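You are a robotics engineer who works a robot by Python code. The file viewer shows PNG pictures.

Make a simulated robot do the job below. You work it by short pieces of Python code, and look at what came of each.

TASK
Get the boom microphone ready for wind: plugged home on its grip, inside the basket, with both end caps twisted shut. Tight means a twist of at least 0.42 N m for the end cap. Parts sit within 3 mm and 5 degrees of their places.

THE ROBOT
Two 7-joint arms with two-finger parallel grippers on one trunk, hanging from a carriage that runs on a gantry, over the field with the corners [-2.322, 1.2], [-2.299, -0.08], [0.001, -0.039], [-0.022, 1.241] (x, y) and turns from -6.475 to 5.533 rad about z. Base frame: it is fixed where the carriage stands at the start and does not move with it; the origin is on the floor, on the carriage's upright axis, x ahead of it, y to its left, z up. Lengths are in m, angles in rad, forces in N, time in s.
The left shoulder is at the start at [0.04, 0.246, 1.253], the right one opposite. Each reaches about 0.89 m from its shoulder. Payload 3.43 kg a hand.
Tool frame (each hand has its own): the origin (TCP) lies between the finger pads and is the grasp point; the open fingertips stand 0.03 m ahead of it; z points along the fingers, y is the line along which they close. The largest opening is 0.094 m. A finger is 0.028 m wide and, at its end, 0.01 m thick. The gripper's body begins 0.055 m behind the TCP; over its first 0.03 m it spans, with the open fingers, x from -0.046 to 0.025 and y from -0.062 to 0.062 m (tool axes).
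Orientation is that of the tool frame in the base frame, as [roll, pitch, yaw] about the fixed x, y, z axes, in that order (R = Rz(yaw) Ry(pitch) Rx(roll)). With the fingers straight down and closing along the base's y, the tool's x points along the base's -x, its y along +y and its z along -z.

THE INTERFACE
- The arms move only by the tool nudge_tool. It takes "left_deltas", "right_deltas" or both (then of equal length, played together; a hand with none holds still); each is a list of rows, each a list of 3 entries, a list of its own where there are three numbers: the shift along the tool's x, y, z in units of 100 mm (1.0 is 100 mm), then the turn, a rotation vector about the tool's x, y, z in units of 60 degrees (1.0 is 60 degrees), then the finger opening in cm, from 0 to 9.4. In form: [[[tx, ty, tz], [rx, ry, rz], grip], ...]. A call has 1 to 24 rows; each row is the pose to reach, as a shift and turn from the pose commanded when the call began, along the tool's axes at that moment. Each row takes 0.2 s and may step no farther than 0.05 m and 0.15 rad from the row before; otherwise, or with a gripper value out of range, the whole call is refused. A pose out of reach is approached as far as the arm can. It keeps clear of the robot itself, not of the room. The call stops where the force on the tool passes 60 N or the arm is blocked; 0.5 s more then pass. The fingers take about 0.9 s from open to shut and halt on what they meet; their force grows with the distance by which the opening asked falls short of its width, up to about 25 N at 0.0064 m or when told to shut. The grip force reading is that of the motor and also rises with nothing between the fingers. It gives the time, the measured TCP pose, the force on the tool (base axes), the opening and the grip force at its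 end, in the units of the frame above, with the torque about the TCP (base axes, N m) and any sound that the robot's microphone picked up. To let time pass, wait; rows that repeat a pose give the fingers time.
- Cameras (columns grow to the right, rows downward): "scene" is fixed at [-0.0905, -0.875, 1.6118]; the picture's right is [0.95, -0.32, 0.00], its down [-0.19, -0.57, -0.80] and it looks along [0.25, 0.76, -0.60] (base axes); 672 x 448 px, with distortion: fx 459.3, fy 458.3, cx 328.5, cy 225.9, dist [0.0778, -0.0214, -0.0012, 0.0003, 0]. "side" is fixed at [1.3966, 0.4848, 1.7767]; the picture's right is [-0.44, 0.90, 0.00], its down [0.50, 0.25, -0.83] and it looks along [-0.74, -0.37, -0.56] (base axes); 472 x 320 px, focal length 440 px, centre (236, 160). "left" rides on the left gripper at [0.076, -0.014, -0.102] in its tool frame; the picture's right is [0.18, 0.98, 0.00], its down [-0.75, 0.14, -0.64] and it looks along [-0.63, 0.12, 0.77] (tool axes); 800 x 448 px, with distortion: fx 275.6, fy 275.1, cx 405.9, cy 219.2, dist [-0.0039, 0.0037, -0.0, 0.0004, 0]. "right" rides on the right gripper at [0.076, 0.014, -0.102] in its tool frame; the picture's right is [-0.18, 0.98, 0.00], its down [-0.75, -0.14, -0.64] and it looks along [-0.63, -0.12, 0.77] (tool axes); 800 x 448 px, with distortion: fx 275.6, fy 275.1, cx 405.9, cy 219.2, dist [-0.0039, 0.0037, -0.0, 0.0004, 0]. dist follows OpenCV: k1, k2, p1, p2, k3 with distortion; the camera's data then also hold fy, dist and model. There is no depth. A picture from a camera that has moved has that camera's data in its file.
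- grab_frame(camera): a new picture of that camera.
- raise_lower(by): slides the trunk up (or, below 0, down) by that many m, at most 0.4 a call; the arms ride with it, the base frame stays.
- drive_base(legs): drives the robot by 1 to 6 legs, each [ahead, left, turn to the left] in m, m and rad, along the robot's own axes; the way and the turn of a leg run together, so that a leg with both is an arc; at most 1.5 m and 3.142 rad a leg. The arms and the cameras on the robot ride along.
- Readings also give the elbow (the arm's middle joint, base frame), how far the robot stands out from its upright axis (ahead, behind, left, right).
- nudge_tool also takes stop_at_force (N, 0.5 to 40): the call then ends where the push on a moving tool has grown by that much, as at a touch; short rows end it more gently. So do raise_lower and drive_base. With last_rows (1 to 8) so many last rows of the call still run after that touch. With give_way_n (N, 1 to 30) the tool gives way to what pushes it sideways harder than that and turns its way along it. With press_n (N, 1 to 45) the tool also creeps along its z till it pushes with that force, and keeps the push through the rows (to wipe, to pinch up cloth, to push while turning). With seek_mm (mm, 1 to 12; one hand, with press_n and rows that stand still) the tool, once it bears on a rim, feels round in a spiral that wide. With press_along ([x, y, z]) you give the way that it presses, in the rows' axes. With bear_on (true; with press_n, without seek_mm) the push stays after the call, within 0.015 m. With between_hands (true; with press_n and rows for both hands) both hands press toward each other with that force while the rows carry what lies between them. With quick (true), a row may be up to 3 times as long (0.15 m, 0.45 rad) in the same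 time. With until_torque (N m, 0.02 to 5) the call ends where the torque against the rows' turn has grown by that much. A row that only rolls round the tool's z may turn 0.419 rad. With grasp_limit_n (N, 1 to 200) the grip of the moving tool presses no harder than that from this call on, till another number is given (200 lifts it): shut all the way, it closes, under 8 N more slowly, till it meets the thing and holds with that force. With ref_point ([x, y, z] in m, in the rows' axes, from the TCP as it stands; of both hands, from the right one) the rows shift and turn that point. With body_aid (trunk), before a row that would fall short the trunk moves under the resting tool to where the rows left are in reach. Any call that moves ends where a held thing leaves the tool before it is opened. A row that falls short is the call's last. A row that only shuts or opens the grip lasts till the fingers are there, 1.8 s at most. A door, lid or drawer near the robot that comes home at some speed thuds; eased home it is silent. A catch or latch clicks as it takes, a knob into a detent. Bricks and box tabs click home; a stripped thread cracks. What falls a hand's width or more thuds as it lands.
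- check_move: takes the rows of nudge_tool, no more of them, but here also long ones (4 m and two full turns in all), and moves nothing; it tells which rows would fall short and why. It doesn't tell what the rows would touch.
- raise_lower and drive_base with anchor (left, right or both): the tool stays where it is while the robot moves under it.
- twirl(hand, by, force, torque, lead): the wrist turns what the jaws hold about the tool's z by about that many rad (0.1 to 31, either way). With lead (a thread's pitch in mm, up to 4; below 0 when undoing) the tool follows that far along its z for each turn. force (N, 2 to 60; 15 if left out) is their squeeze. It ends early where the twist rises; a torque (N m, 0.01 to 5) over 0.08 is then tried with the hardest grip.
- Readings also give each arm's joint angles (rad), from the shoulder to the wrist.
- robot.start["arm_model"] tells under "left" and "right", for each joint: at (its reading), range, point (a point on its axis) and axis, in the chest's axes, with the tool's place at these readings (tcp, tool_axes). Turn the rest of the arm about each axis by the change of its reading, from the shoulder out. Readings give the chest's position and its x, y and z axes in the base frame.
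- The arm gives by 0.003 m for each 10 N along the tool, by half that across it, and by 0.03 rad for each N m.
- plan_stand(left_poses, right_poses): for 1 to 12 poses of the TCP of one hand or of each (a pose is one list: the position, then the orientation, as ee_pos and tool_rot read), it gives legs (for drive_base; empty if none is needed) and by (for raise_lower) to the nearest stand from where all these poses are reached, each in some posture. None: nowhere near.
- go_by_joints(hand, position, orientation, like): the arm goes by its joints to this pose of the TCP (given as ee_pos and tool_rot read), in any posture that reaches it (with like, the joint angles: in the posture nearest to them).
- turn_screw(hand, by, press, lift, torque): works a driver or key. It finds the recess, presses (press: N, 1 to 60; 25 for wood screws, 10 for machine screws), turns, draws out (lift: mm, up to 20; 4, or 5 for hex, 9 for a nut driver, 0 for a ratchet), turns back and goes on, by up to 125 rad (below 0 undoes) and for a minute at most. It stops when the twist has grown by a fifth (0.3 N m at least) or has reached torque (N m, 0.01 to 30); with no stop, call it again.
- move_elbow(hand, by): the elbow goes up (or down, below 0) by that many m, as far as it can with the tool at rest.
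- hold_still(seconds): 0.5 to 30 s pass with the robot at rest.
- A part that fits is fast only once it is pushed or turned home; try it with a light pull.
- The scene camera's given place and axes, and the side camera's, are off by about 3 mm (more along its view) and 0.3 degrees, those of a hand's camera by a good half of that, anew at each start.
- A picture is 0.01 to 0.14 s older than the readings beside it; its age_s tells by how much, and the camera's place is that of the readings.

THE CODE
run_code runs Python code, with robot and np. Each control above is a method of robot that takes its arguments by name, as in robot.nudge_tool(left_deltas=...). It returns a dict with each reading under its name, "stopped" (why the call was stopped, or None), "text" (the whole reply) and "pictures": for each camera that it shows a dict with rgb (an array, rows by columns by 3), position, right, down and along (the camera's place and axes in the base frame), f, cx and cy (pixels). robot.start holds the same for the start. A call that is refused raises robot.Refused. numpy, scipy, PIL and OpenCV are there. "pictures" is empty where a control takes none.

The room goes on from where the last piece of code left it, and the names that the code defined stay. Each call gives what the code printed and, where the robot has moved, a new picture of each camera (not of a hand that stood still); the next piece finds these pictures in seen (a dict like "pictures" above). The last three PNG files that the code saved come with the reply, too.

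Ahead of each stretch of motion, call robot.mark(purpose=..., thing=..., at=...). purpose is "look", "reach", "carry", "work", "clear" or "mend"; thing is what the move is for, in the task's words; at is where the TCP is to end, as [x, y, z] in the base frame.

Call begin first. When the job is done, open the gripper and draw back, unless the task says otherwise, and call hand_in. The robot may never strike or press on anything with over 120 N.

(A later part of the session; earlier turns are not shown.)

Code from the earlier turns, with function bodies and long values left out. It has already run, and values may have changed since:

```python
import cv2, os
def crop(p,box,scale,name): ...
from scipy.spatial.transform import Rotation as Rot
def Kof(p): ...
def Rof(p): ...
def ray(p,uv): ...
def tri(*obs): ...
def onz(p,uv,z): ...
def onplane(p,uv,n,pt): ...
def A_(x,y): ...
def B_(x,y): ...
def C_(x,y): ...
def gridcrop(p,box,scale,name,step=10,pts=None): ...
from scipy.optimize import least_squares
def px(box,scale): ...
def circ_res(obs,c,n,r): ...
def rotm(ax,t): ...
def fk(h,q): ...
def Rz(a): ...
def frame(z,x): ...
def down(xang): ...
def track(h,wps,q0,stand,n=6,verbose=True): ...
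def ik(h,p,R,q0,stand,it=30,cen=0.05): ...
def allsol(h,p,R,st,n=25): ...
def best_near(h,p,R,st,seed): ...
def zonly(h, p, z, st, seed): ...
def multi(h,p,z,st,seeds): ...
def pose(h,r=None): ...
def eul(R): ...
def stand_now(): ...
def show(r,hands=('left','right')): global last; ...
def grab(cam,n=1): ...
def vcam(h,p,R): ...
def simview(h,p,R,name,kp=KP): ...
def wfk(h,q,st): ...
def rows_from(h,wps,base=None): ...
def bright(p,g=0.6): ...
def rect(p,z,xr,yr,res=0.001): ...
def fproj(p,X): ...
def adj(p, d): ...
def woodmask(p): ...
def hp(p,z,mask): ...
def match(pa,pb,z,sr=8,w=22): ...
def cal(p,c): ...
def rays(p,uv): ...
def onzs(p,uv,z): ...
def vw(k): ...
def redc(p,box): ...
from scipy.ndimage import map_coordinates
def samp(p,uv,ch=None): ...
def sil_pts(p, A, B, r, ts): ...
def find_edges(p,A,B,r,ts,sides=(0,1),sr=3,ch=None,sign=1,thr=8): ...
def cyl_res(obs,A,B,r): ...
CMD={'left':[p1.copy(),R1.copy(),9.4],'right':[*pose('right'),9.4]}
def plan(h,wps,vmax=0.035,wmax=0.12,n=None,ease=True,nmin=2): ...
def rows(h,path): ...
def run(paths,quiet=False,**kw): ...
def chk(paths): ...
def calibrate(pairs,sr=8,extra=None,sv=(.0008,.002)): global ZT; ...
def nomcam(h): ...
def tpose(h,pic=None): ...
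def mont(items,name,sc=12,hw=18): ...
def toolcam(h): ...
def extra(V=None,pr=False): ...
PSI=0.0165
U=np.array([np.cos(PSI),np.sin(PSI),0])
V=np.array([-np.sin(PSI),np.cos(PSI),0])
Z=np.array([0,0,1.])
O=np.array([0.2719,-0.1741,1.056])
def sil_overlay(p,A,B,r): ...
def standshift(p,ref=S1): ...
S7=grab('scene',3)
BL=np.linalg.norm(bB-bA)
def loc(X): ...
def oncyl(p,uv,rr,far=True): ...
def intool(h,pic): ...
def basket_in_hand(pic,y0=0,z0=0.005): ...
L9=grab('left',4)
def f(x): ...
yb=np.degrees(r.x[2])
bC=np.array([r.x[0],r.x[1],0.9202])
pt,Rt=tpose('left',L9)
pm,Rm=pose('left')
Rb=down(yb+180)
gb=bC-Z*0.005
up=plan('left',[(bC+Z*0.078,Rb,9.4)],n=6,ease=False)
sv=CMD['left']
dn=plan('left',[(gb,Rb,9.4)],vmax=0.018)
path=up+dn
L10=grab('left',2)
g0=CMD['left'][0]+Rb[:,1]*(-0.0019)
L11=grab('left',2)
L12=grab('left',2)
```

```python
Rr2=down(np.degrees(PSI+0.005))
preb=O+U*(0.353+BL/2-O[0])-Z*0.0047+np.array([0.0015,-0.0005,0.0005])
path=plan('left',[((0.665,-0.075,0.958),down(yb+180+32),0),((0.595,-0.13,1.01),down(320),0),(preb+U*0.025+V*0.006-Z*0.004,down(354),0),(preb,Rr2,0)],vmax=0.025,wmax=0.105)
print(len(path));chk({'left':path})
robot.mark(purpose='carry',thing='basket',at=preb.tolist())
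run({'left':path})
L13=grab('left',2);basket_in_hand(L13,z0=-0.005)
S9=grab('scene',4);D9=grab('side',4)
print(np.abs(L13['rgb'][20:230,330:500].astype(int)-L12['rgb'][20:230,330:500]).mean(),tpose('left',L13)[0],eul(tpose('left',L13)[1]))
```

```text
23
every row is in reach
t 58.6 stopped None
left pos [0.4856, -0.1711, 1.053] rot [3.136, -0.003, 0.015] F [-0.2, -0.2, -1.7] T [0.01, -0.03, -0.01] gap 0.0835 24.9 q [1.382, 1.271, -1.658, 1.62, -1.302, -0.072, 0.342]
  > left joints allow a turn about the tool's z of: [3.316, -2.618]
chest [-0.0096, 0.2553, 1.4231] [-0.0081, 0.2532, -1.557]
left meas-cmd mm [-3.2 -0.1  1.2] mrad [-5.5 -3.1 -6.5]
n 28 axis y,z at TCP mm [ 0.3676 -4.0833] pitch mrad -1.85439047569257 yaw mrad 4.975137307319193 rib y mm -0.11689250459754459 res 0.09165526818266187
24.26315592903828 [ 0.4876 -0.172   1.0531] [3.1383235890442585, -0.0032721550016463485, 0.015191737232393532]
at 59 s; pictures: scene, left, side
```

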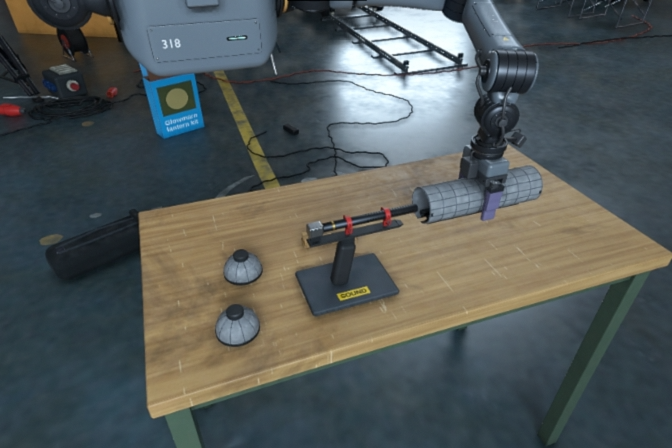

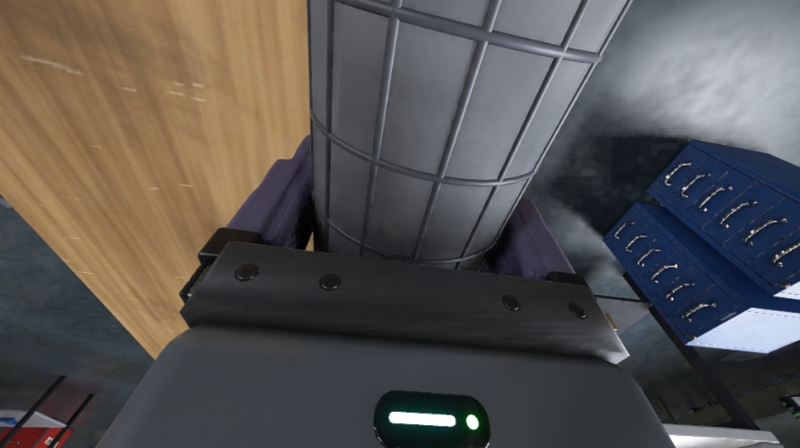

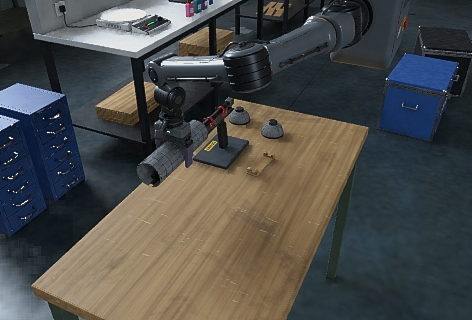

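```python
sat=lambda im:(im[...,0]-im[...,2])/(im.sum(2)+30)*600
Sc,Dc=cal(S9,'scene'),cal(D9,'side')
def circ(c,n,r,k=24):
    n=np.array(n,float);e1=np.cross(n,Z) if abs(n[2])<.9 else np.cross(n,[1.,0,0]);e1/=np.linalg.norm(e1);e2=np.cross(n,e1);th=np.linspace(0,2*np.pi,k,endpoint=False)
    return np.array(c)+r*(np.outer(np.cos(th),e1)+np.outer(np.sin(th),e2))
A=O+U*(0.353-O[0])+Z*0.0003;B=A+U*BL
def fitb(Sc,Dc,A,B,tsS,tsD):
    oS=find_edges(Sc,A,B,0.04,tsS,sr=2.5,ch=sat,thr=6);oD=find_edges(Dc,A,B,0.04,tsD,sr=2.5,ch=sat,thr=6)
    print(np.round(cyl_res(oS,A,B,.04),1),np.round(cyl_res(oD,A,B,.04),1))
    f=lambda x:np.r_[cyl_res(oS,A+V*x[0]+Z*x[1],B+V*x[2]+Z*x[3],x[4]),cyl_res(oD,A+V*x[0]+Z*x[1],B+V*x[2]+Z*x[3],x[4])]
    r=least_squares(f,[0,0,0,0,.04],x_scale=.001,loss='soft_l1',f_scale=.3);print('rear v,z front v,z, r (mm)',r.x*1000)
fitb(Sc,Dc,A,B,np.r_[np.linspace(.03,.3,8),np.linspace(.72,.97,8)],np.r_[np.linspace(.12,.3,6),np.linspace(.72,.97,8)])
gridcrop(Sc,(390,155,555,235),8,'a.png',pts=np.vstack([sil_overlay(Sc,A,B,.04),fproj(Sc,circ(A,U,.04))]))
gridcrop(bright(Dc,.7),(128,105,228,195),12,'b.png',pts=np.vstack([sil_overlay(Dc,A,B,.04),fproj(Dc,circ(B,U,.04)),fproj(Dc,circ(A,U,.04))]))
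```

```text
[-1.2  0.5 -1.2  0.6 -1.3  0.7 -1.3  0.1 -1.1  0.5 -1.   0.5 -1.2  0.3 -1.1  0.3 -0.4 -0.4 -0.5 -0.5 -0.5 -0.7 -0.4 -0.9 -0.2 -1.  -0.5 -1.  -0.4] [ 0.2 -1.6 -1.6 -1.7 -1.7 -1.7 -1.4 -1.9 -1.9 -1.9 -2.  -1.9 -1.9 -1.9 -2. ]
rear v,z front v,z, r (mm) [-1.6369  3.8413 -3.3533  2.8575 38.8689]
at 59 s; pictures: a.png, b.png
```

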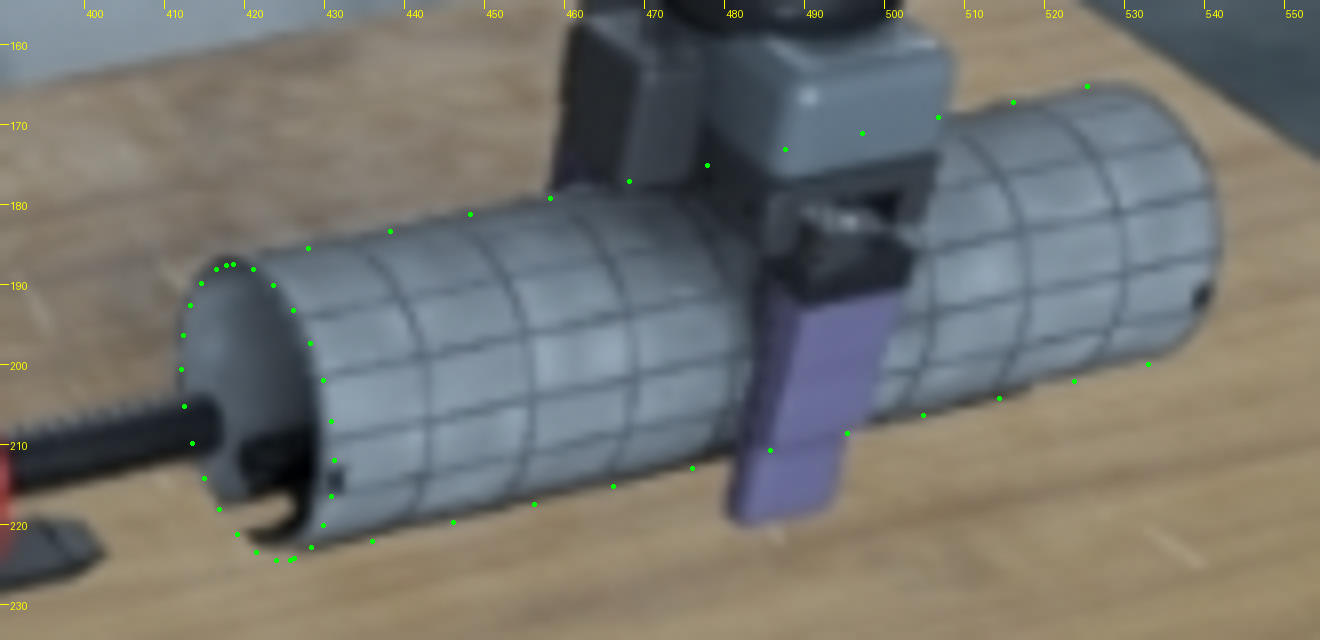

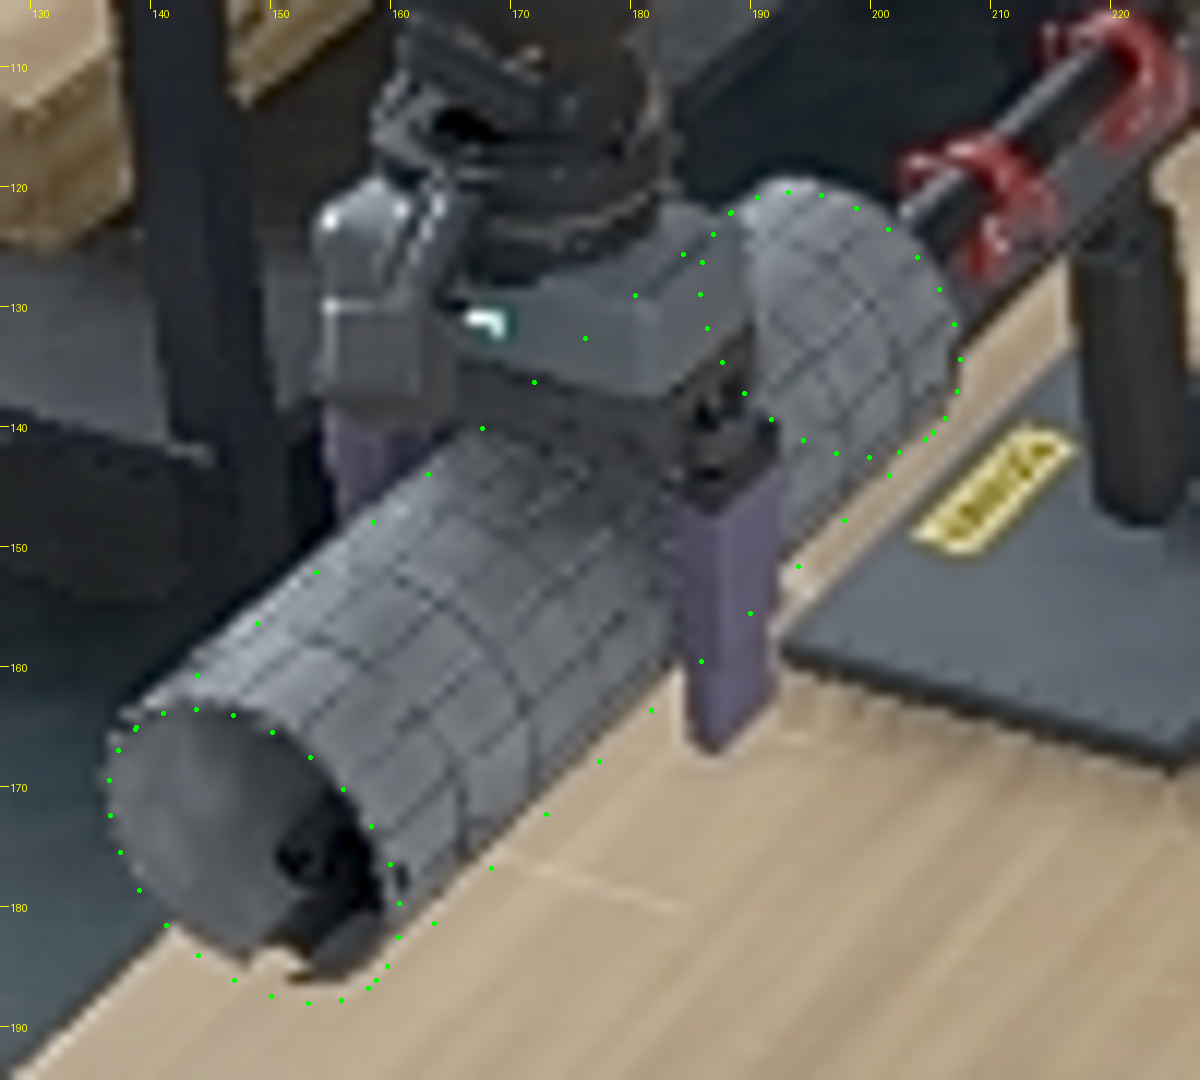

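```python
def ribfit(cams,A,u,masks,x0=(0,0,0,0,0),rr=0.0402,free=(0,1,2,3,4)):
    # A = centre of the open (rear) end; returns shifts: rear v,z, front v,z, axial
    from scipy.optimize import minimize
    v=np.cross(Z,u);ims=[]
    for p in cams:
        g=np.log(p['rgb'].astype(np.float32).mean(2)+8);ims.append(np.clip(cv2.GaussianBlur(g,(0,0),.6)-cv2.GaussianBlur(g,(0,0),1.8),-.06,.06))
    S_,TH=[],[]
    for th in np.radians(np.arange(-6,7)*24.):
        s=np.arange(0.008,BL-0.008,0.002);S_+=list(s);TH+=[th]*len(s)
    for s in BL-np.arange(1,9)*0.0299:
        th=np.radians(np.arange(-150,150,3.));S_+=[s]*len(th);TH+=list(th)
    S_=np.array(S_);TH=np.array(TH);N=np.outer(np.cos(TH),Z)+np.outer(np.sin(TH),v)
    X0=A+np.outer(S_,u)+rr*N;sel=[]
    for p,m in zip(cams,masks):
        w=p['position']-X0;w-=np.outer(w@u,u);w/=np.linalg.norm(w,axis=1)[:,None];sel.append(((w*N).sum(1)>0.45)&m(S_))
    def cost(xf):
        x=np.array(x0,float);x[list(free)]=xf;x=x/1000;t=S_/BL
        X=X0+np.outer(x[0]*(1-t)+x[2]*t,v)+np.outer(x[1]*(1-t)+x[3]*t,Z)+x[4]*u
        return sum(map_coordinates(im,fproj(p,X[s])[:,::-1].T,order=3).mean() for p,im,s in zip(cams,ims,sel))
    r=minimize(cost,np.array(x0,float)[list(free)],method='Powell');return r.x,r.fun
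mS=lambda s:(s<0.09)|(s>0.185);mD=lambda s:(s<0.07)|(s>0.18)
for x0 in ((-1,3,-2.5,2,0),(0,1,-1,1,0)): print(ribfit([Sc,Dc],A,U,[mS,mD],x0))
# the mic itself as the reference, and slip in the hand
m0=O-U*0.14;m1=O+U*0.06
ob=find_edges(cal(S7,'scene'),m0,m1,.0095,np.linspace(.45,.6,5).tolist()+[.8,.85,.9],sr=2,ch=sat,thr=5);print(np.round(cyl_res(ob,m0,m1,.0095),1))
for box in [(365,148,390,172),(430,168,455,192),(470,25,500,55),(405,245,425,265)]:
    a_=cv2.resize(L11['rgb'][box[1]:box[3],box[0]:box[2]].mean(2).astype(np.float32),None,fx=8,fy=8,interpolation=cv2.INTER_CUBIC);b_=cv2.resize(L13['rgb'][box[1]-5:box[3]+5,box[0]-5:box[2]+5].mean(2).astype(np.float32),None,fx=8,fy=8,interpolation=cv2.INTER_CUBIC)
    r=cv2.matchTemplate(b_,a_,cv2.TM_CCOEFF_NORMED);i,j=np.unravel_index(r.argmax(),r.shape);print(j/8-5,i/8-5,r.max())
```

```text
(array([ 1.3814,  2.3567, -0.9313,  2.1376, -1.3983]), np.float32(-0.07299672))
(array([ 1.3813,  2.356 , -0.9309,  2.138 , -1.3957]), np.float32(-0.07299659))
[-1.4 -1.  -1.4 -0.9 -1.4 -1.  -1.4 -1.  -1.4 -0.9 -1.4 -0.6 -1.4 -0.3 -1.4 -0.2]
-3.625 -1.0 0.53831786
-1.875 -4.875 0.73451674
-3.5 -5.0 0.3157002
-5.0 5.0 0.3639315
at 59 s; pictures: none, as the robot has not moved
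```

```python
gridcrop(bright(L13,.7),(295,0,635,275),4,'a.png',20)
gridcrop(bright(L11,.7),(295,0,635,275),4,'b.png',20)
```

```text
at 59 s; pictures: a.png, b.png
```

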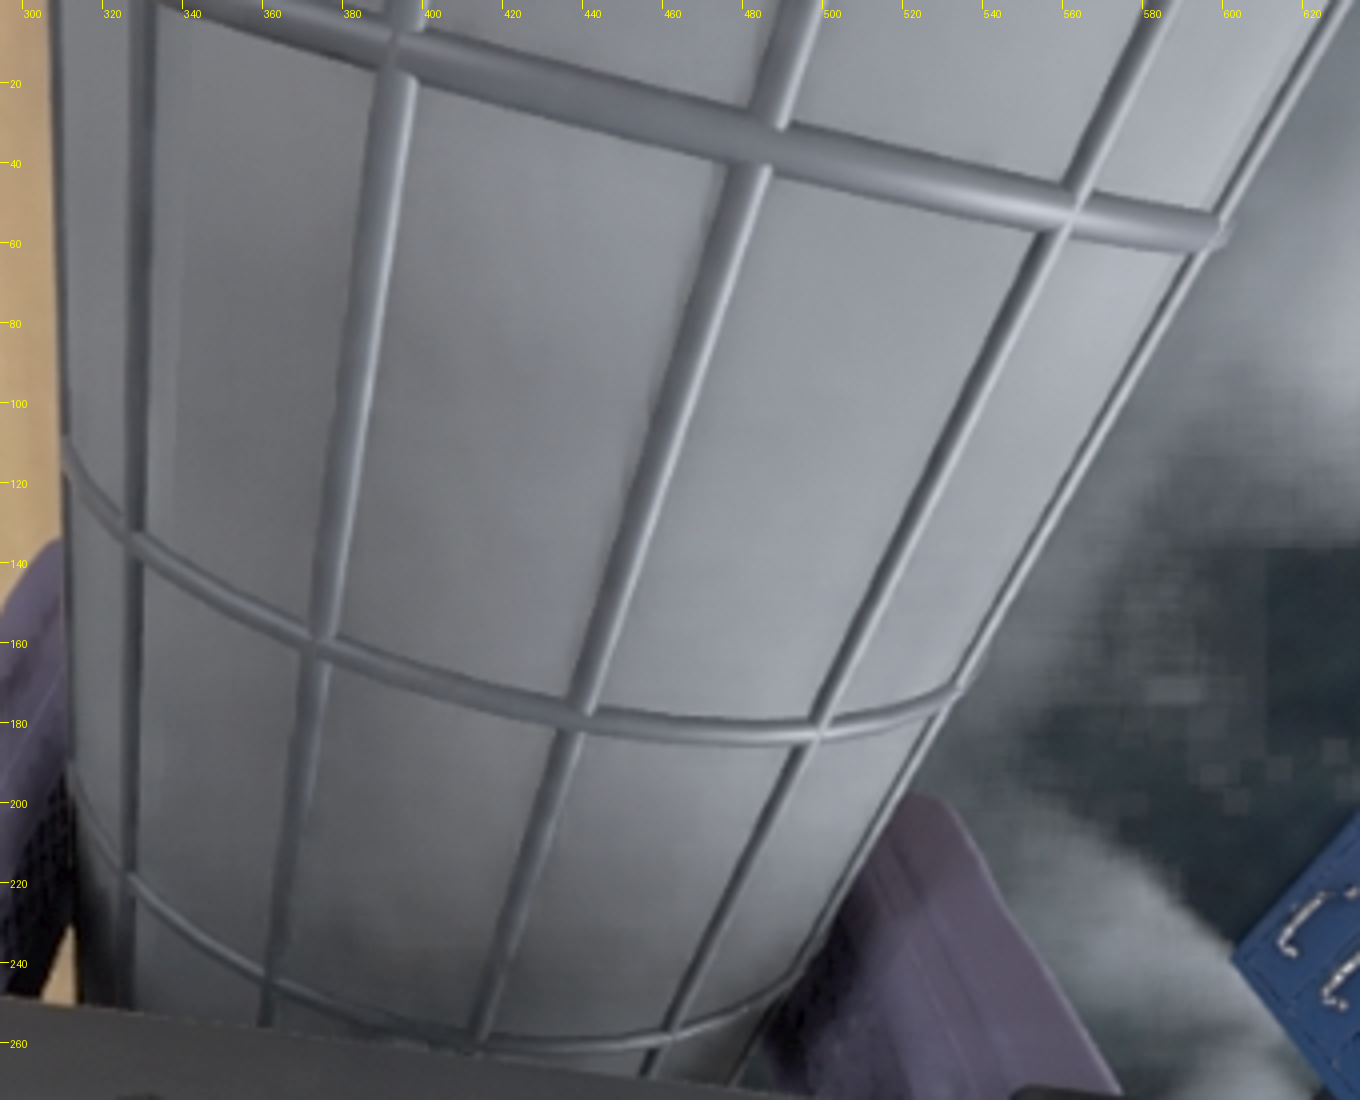

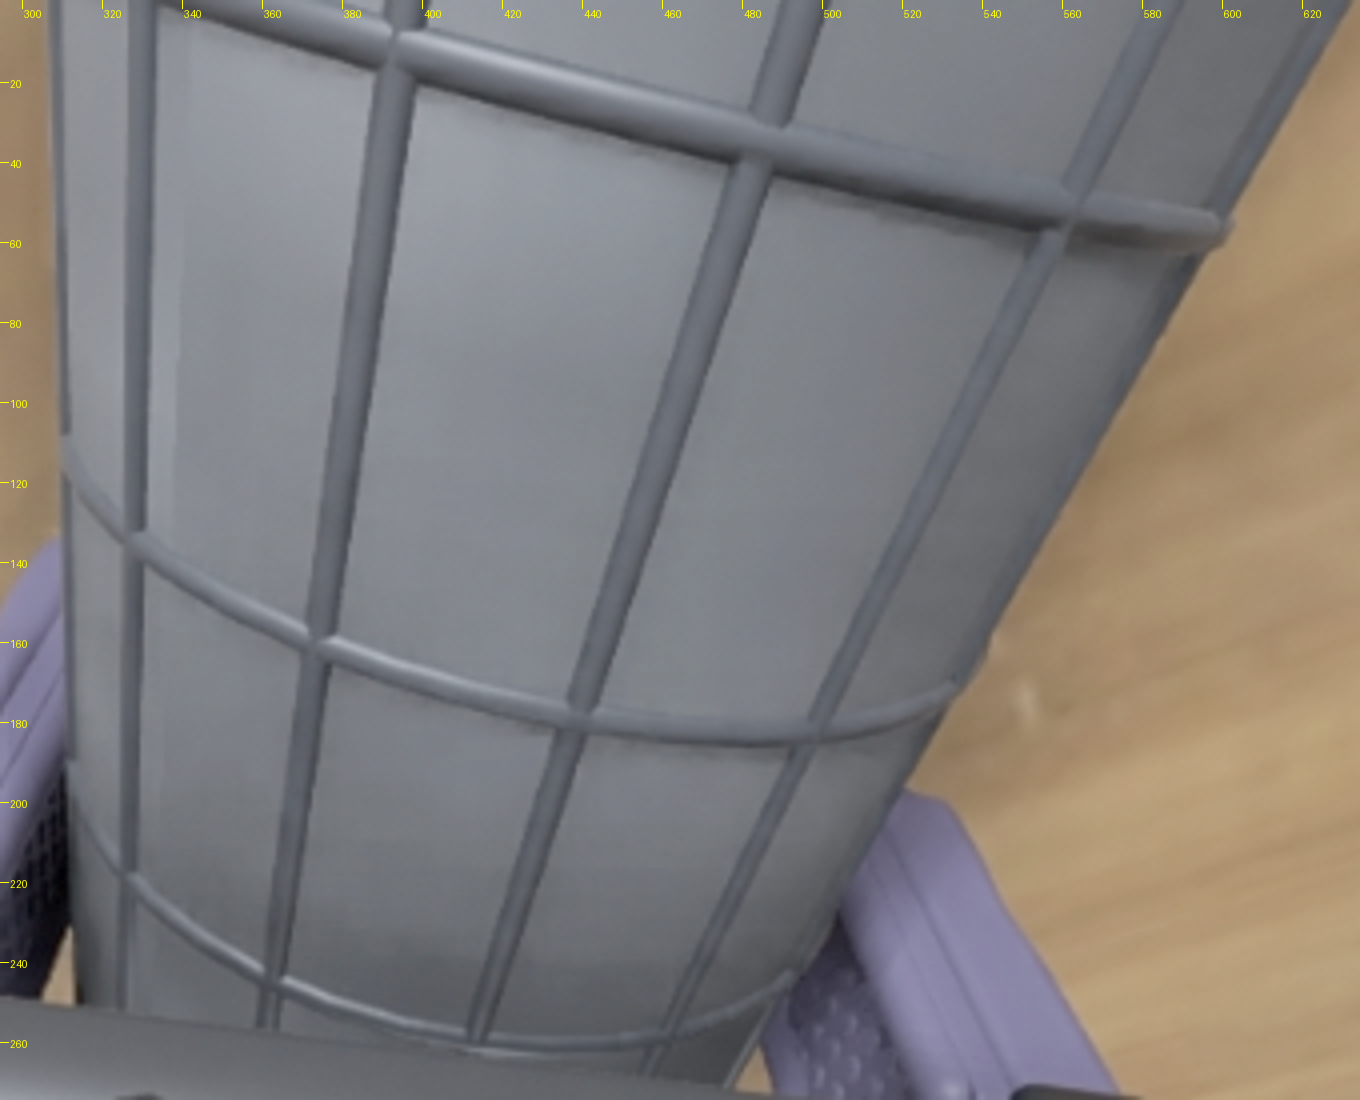

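```python
w=px((295,0),4);T=toolcam('left')
CR={(0,-1):(398,45),(0,0):(762,143),(0,1):(1068,215),(0,2):(1208,235),(1,-2):(133,545),(1,-1):(320,648),(1,0):(578,720),(1,1):(812,732),(1,2):(950,695),(2,-2):(128,880),(2,-1):(272,982),(2,0):(477,1042),(2,1):(670,1035),(2,2):(793,980)}
def f(x,rr):
    R=Rot.from_rotvec(x[3:6]).as_matrix();out=[]
    for (i,j),uv in CR.items():
        th=j*x[6];X=x[:3]+R@np.array([x[8]-i*x[7],rr*np.sin(th),-rr*np.cos(th)]);out+=list(fproj(T,X)[0]-w(*uv))
    return np.r_[out,x[0]*1e4]
for rr in (0.0396,0.040,0.0404):
    r=least_squares(f,[0,0,-.005,0,0,0,.42,.03,.075],args=(rr,),x_scale=.001);print(rr,r.x[1:3]*1000,'rot mrad',r.x[3:6]*1000,np.degrees(r.x[6]),r.x[7:]*1000,np.sqrt(np.mean(r.fun**2)))
r=least_squares(f,[0,0,-.005,0,0,0,.42,.03,.075],args=(0.040,),x_scale=.001);bh=r.x.copy()
for nm,(p,R) in (('cam',tpose('left',L13)),('read',pose('left'))):
    Rh=R@Rot.from_rotvec(bh[3:6]).as_matrix();c_=p+R@bh[:3]
    print(nm,[np.round(np.array([U,V,Z])@(c_+Rh[:,0]*s-O)*1000,1) for s in (-BL/2,0,BL/2)],'roll',Rh[:,2]@V*1000)
```

```text
0.0396 [ 0.2345 -6.307 ] rot mrad [-0.6926 -4.9904  8.898 ] 23.89801904869656 [29.7276 72.4489] 0.4962587955015247
0.04 [ 0.382  -5.3284] rot mrad [-0.6926 -4.9904  8.898 ] 23.898019105333233 [30.0279 72.4093] 0.4962587955015284
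0.0404 [ 0.5296 -4.3499] rot mrad [-0.6926 -4.9904  8.898 ] 23.898019147116102 [30.3281 72.3696] 0.4962587955015296
cam [array([81.3, -0.4,  2.7]), array([215.7,  -1.8,   2.4]), array([350. ,  -3.2,   2.2])] roll -3.9371612331648604
read [array([79.4,  0.5,  2.6]), array([213.7,  -0.9,   2.3]), array([348. ,  -2.3,   2.1])] roll -6.259948561499028
at 59 s; pictures: none, as the robot has not moved
```

```python
pc,Rc=CMD['left'][0].copy(),CMD['left'][1].copy()
pS=pc+V*0.0009-Z*0.0021;RS=rotm(Z,0.0095)@rotm(V,-0.0012)@rotm(U,0.004)@Rc
robot.mark(purpose='carry',thing='basket',at=(pS-U*0.11).tolist())
path=plan('left',[(pS-U*0.025,RS,0)],n=3,ease=False)+[(pS-U*d,RS,0) for d in np.arange(0.03,0.1101,0.005)]
run({'left':path},stop_at_force=3)
S10=grab('scene',3);D10=grab('side',3)
gridcrop(bright(S10,.7),(340,165,505,245),8,'a.png')
```

```text
t 63.4 stopped None
left pos [0.3769, -0.1713, 1.0498] rot [3.139, -0.005, 0.032] F [0.4, 0.5, -1.3] T [0.02, 0.02, -0.02] gap 0.0835 25.0 q [1.342, 1.136, -1.614, 1.81, -1.347, -0.157, 0.674]
  > left joints allow a turn about the tool's z of: [3.665, -2.269]
chest [-0.0096, 0.2552, 1.4231] [-0.0081, 0.2532, -1.557]
left meas-cmd mm [-1.9  0.7  0.1] mrad [-6.5 -4.   1. ]
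at 63 s; pictures: scene, left, side, a.png
```

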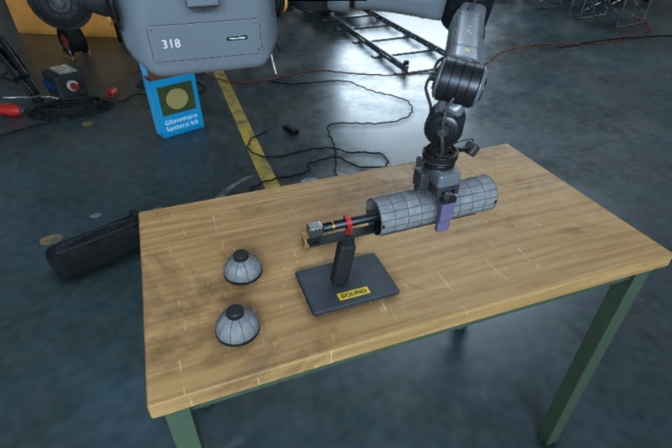

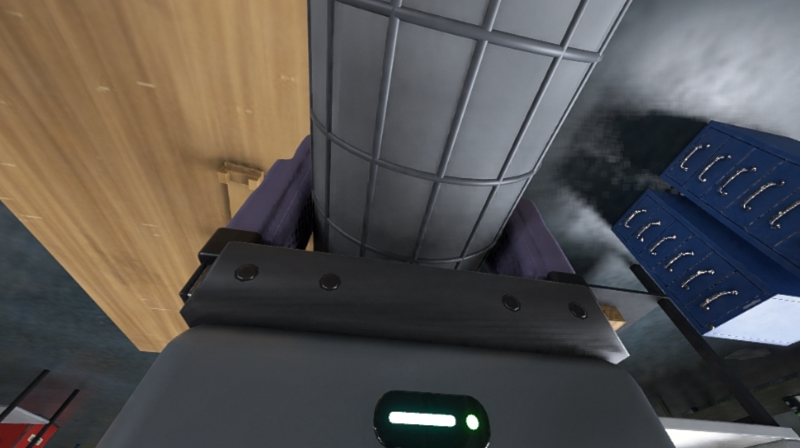

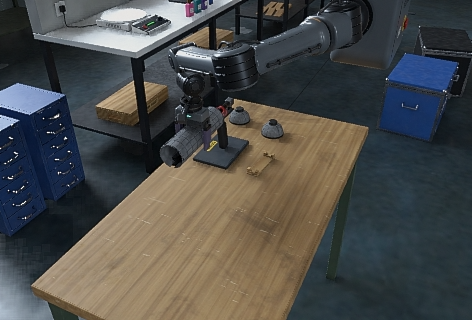

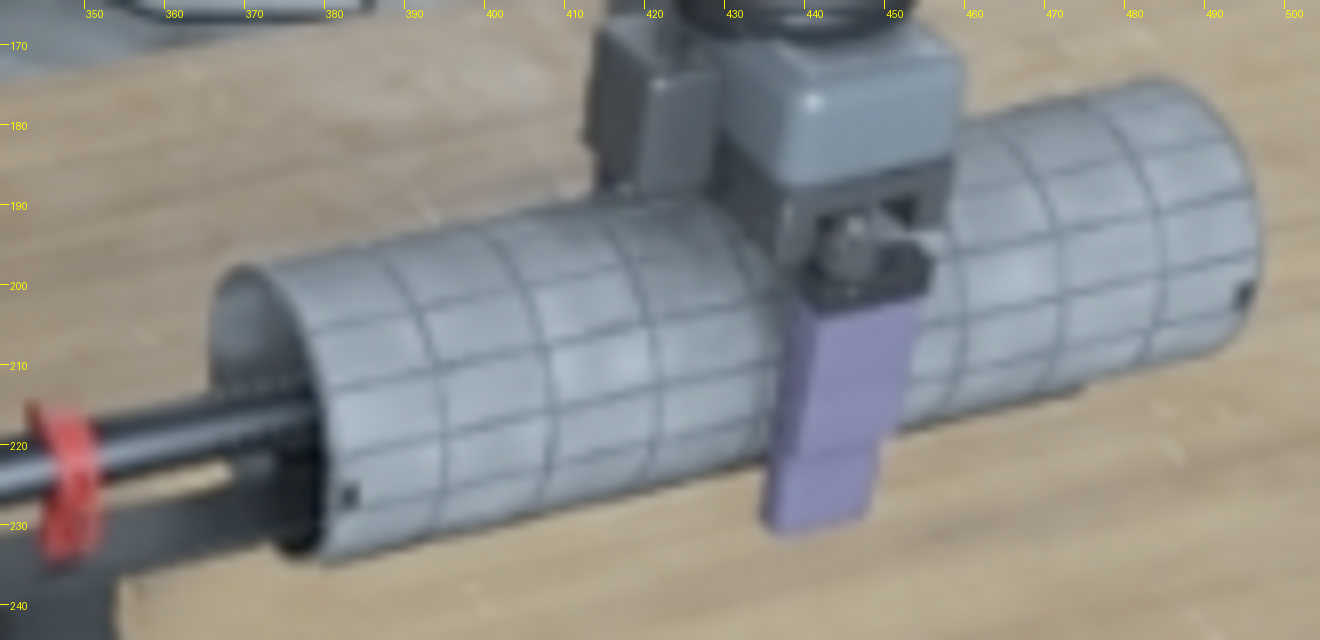

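```python
p0=CMD['left'][0].copy()
robot.mark(purpose='carry',thing='basket',at=(p0-U*0.155).tolist())
ds=np.r_[np.arange(0.01,0.1401,0.01),np.arange(0.143,0.1701,0.003)]
print(len(ds))
r=run({'left':[(p0-U*d,RS,0) for d in ds]},stop_at_force=4)
S11=grab('scene',3);D11=grab('side',3);L14=grab('left',1)
gridcrop(bright(S11,.7),(280,175,445,265),8,'a.png');print(standshift(S11)[:3],tpose('left',L14)[0])
```

```text
24
t 65.3 stopped stopped in row 4 (left hand): the force on the tool changed by as much as was asked; the commanded pose now lies on the row's line, as far along as the tool got
left pos [0.3497, -0.1703, 1.0511] rot [3.137, -0.005, 0.033] F [-0.8, -0.5, -3.0] T [0.0, -0.06, 0.02] gap 0.0834 24.9 q [1.419, 1.091, -1.703, 1.852, -1.332, -0.147, 0.766]
  > left joints allow a turn about the tool's z of: [3.84, -2.269]
  > stopped in row 4 (left hand): the force on the tool changed by as much as was asked; the commanded pose now lies on the row's line, as far along as the tool got
chest [-0.0107, 0.2529, 1.4201] [-0.0081, 0.2532, -1.557]
left meas-cmd mm [140.9   4.5   1.4] mrad [-8.5 -4.1  2. ]
[[0.0, 0.0, 1.0], [0.0, 0.0, 1.0], [0.0, 0.0, 1.0]] [ 0.3523 -0.1713  1.0501]
at 65 s; pictures: scene, left, side, a.png
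```

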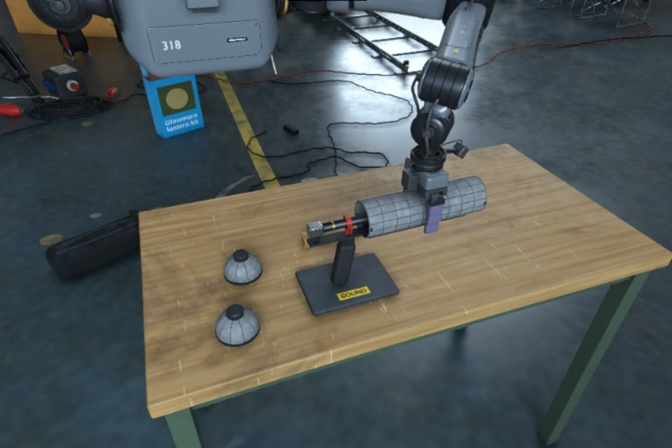

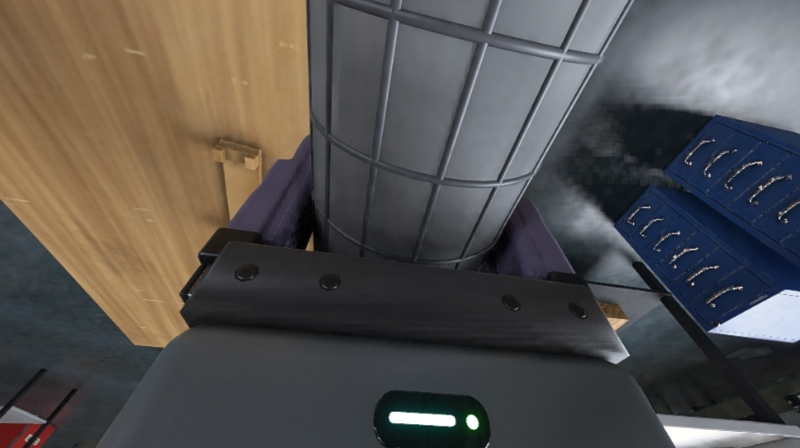

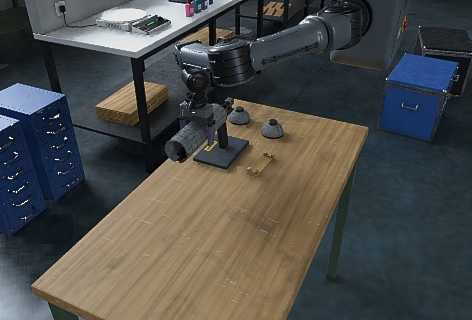

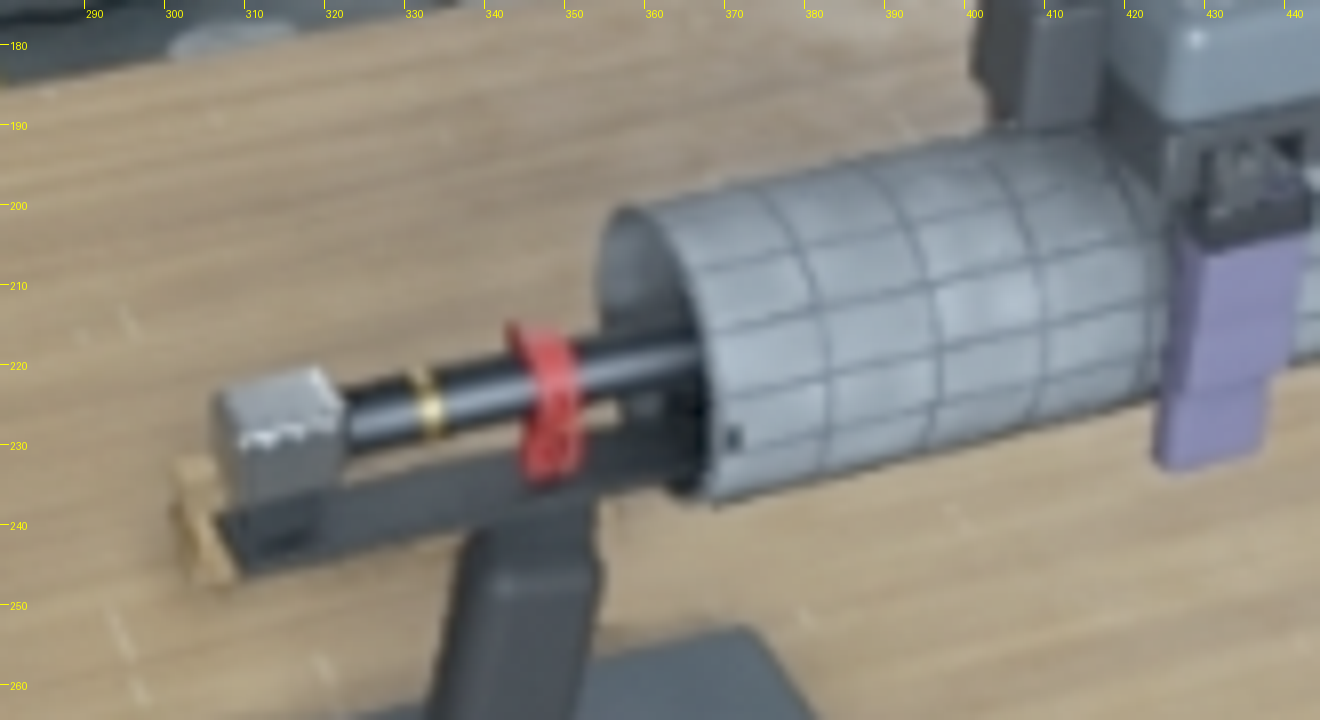

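```python
CMD['left']=[p0-U*0.0265,RS,0]
p0=CMD['left'][0]-V*0.0008-Z*0.0004;RS=rotm(Z,-0.004)@rotm(U,0.003)@RS
robot.mark(purpose='carry',thing='basket',at=(p0-U*0.13).tolist())
ds=np.r_[0.002,0.006,0.011,0.016,0.021,0.026,np.arange(0.035,0.1101,0.0094),np.arange(0.115,0.1441,0.0035)]
print(len(ds))
r=run({'left':[(p0-U*d,RS,0) for d in ds]},stop_at_force=6)
S11=grab('scene',3);D11=grab('side',3);L14=grab('left',1)
gridcrop(bright(S11,.7),(280,175,445,265),8,'a.png');print(standshift(S11)[:3],tpose('left',L14)[0])
```

```text
23
t 66.9 stopped stopped in row 5 (left hand): the force on the tool changed by as much as was asked; the commanded pose now lies on the row's line, as far along as the tool got
left pos [0.3372, -0.1732, 1.0492] rot [-3.137, -0.004, 0.023] F [1.4, 0.7, 0.2] T [-0.03, 0.13, -0.01] gap 0.0835 25.0 q [1.456, 1.051, -1.759, 1.852, -1.312, -0.134, 0.798]
  > left joints allow a turn about the tool's z of: [3.84, -2.094]
  > stopped in row 5 (left hand): the force on the tool changed by as much as was asked; the commanded pose now lies on the row's line, as far along as the tool got
chest [-0.0097, 0.254, 1.4227] [-0.0081, 0.2532, -1.557]
left meas-cmd mm [127.9   2.4  -0.1] mrad [-2.3 -2.8 -4. ]
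[[0.0, 0.0, 1.0], [0.0, 0.0, 1.0], [0.0, 0.0, 1.0]] [ 0.3386 -0.173   1.0506]
at 67 s; pictures: scene, left, side, a.png
```

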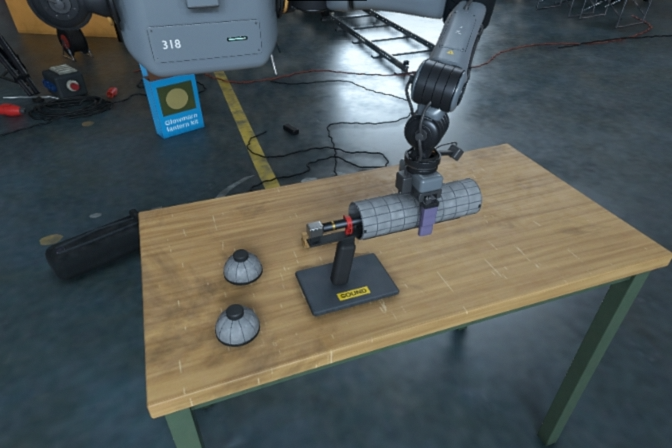

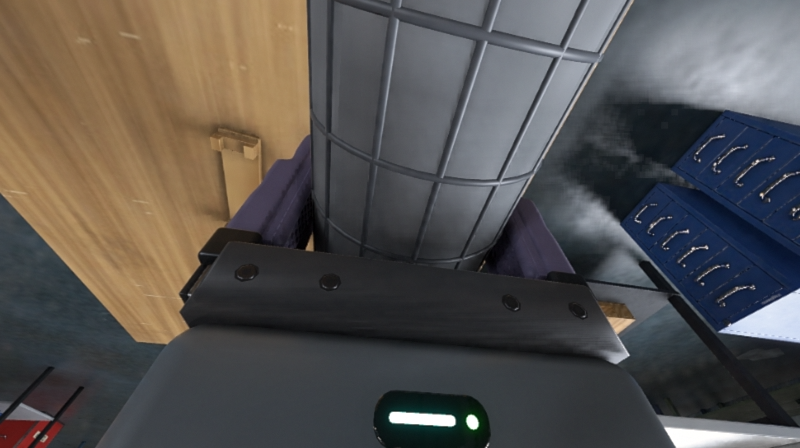

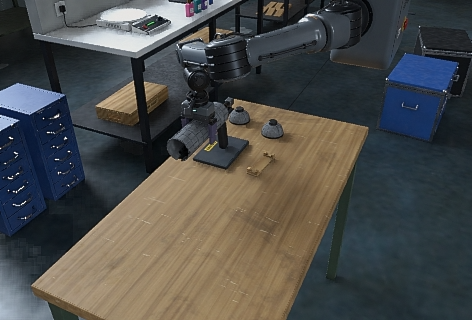

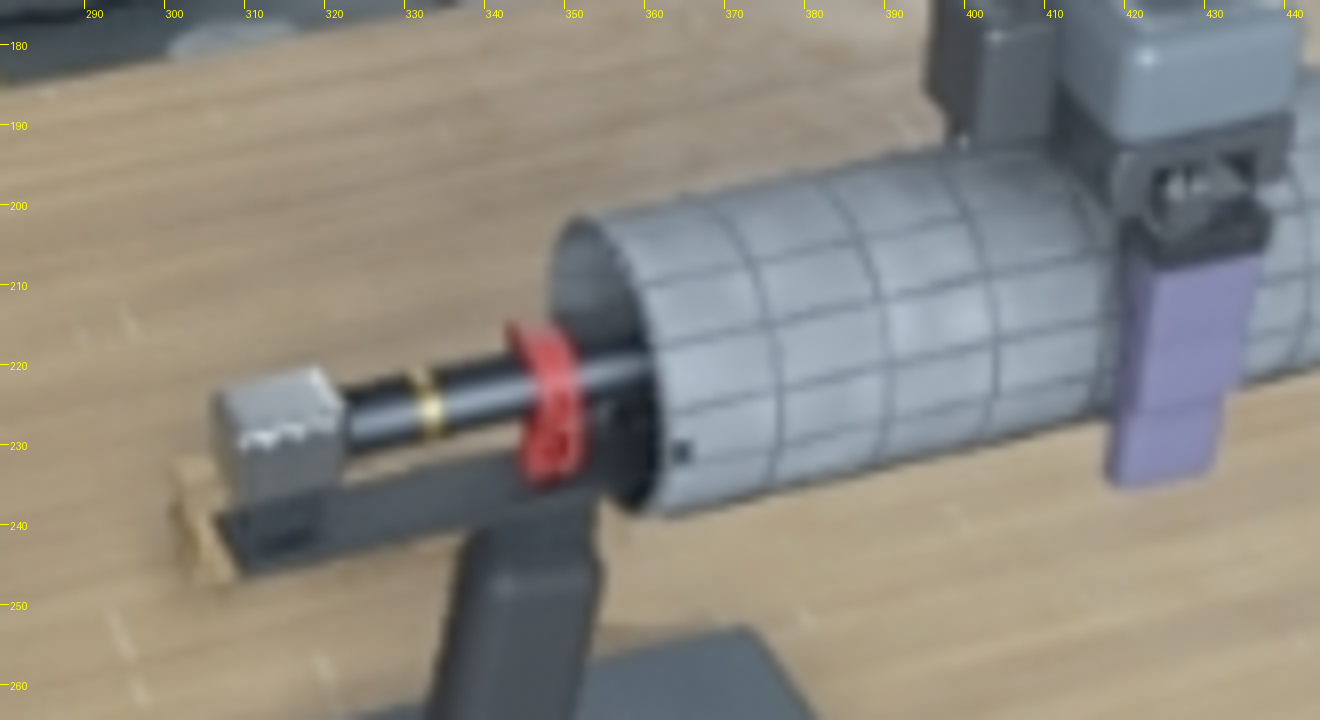

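```python
Sc,Dc=cal(S11,'scene'),cal(D11,'side');S1c=vw('S');L2c=vw('L2');Lc=vw('L1')
M3=np.array([U,V,Z])
def sl(X): return np.round(M3@(np.array(X)-O)*1000,1)
for nm,(p,R) in (('cam',tpose('left',L14)),('read',pose('left'))):
    Rh=R@Rot.from_rotvec(bh[3:6]).as_matrix();c_=p+R@bh[:3]
    print(nm,[sl(c_+Rh[:,0]*s) for s in (-BL/2,0,BL/2)],'roll',Rh[:,2]@V*1000)
A=O+U*(-0.069)
print(ribfit([Sc,Dc],A,U,[mS,lambda s:s>0.2],(0,0,0,0,0)))
gridcrop(bright(S1c,.4),(325,222,375,256),24,'a.png',5)
gridcrop(bright(Sc,.4),(335,212,385,246),24,'b.png',5)
gridcrop(bright(L2c,.4),(590,320,800,448),6,'c.png',10)
```

```text
cam [array([-67.6,  -0.4,   0. ]), array([66.7, -0.4, -0.1]), array([201. ,  -0.3,  -0.1])] roll 2.8971432169764006
read [array([-69. ,  -0.3,  -1.3]), array([65.3, -0.6, -1.5]), array([199.6,  -0.9,  -1.6])] roll 3.9156431116814905
(array([-0.8161,  0.8091,  1.052 , -0.7012, -0.6267]), np.float32(-0.07633588))
at 67 s; pictures: a.png, b.png, c.png
```

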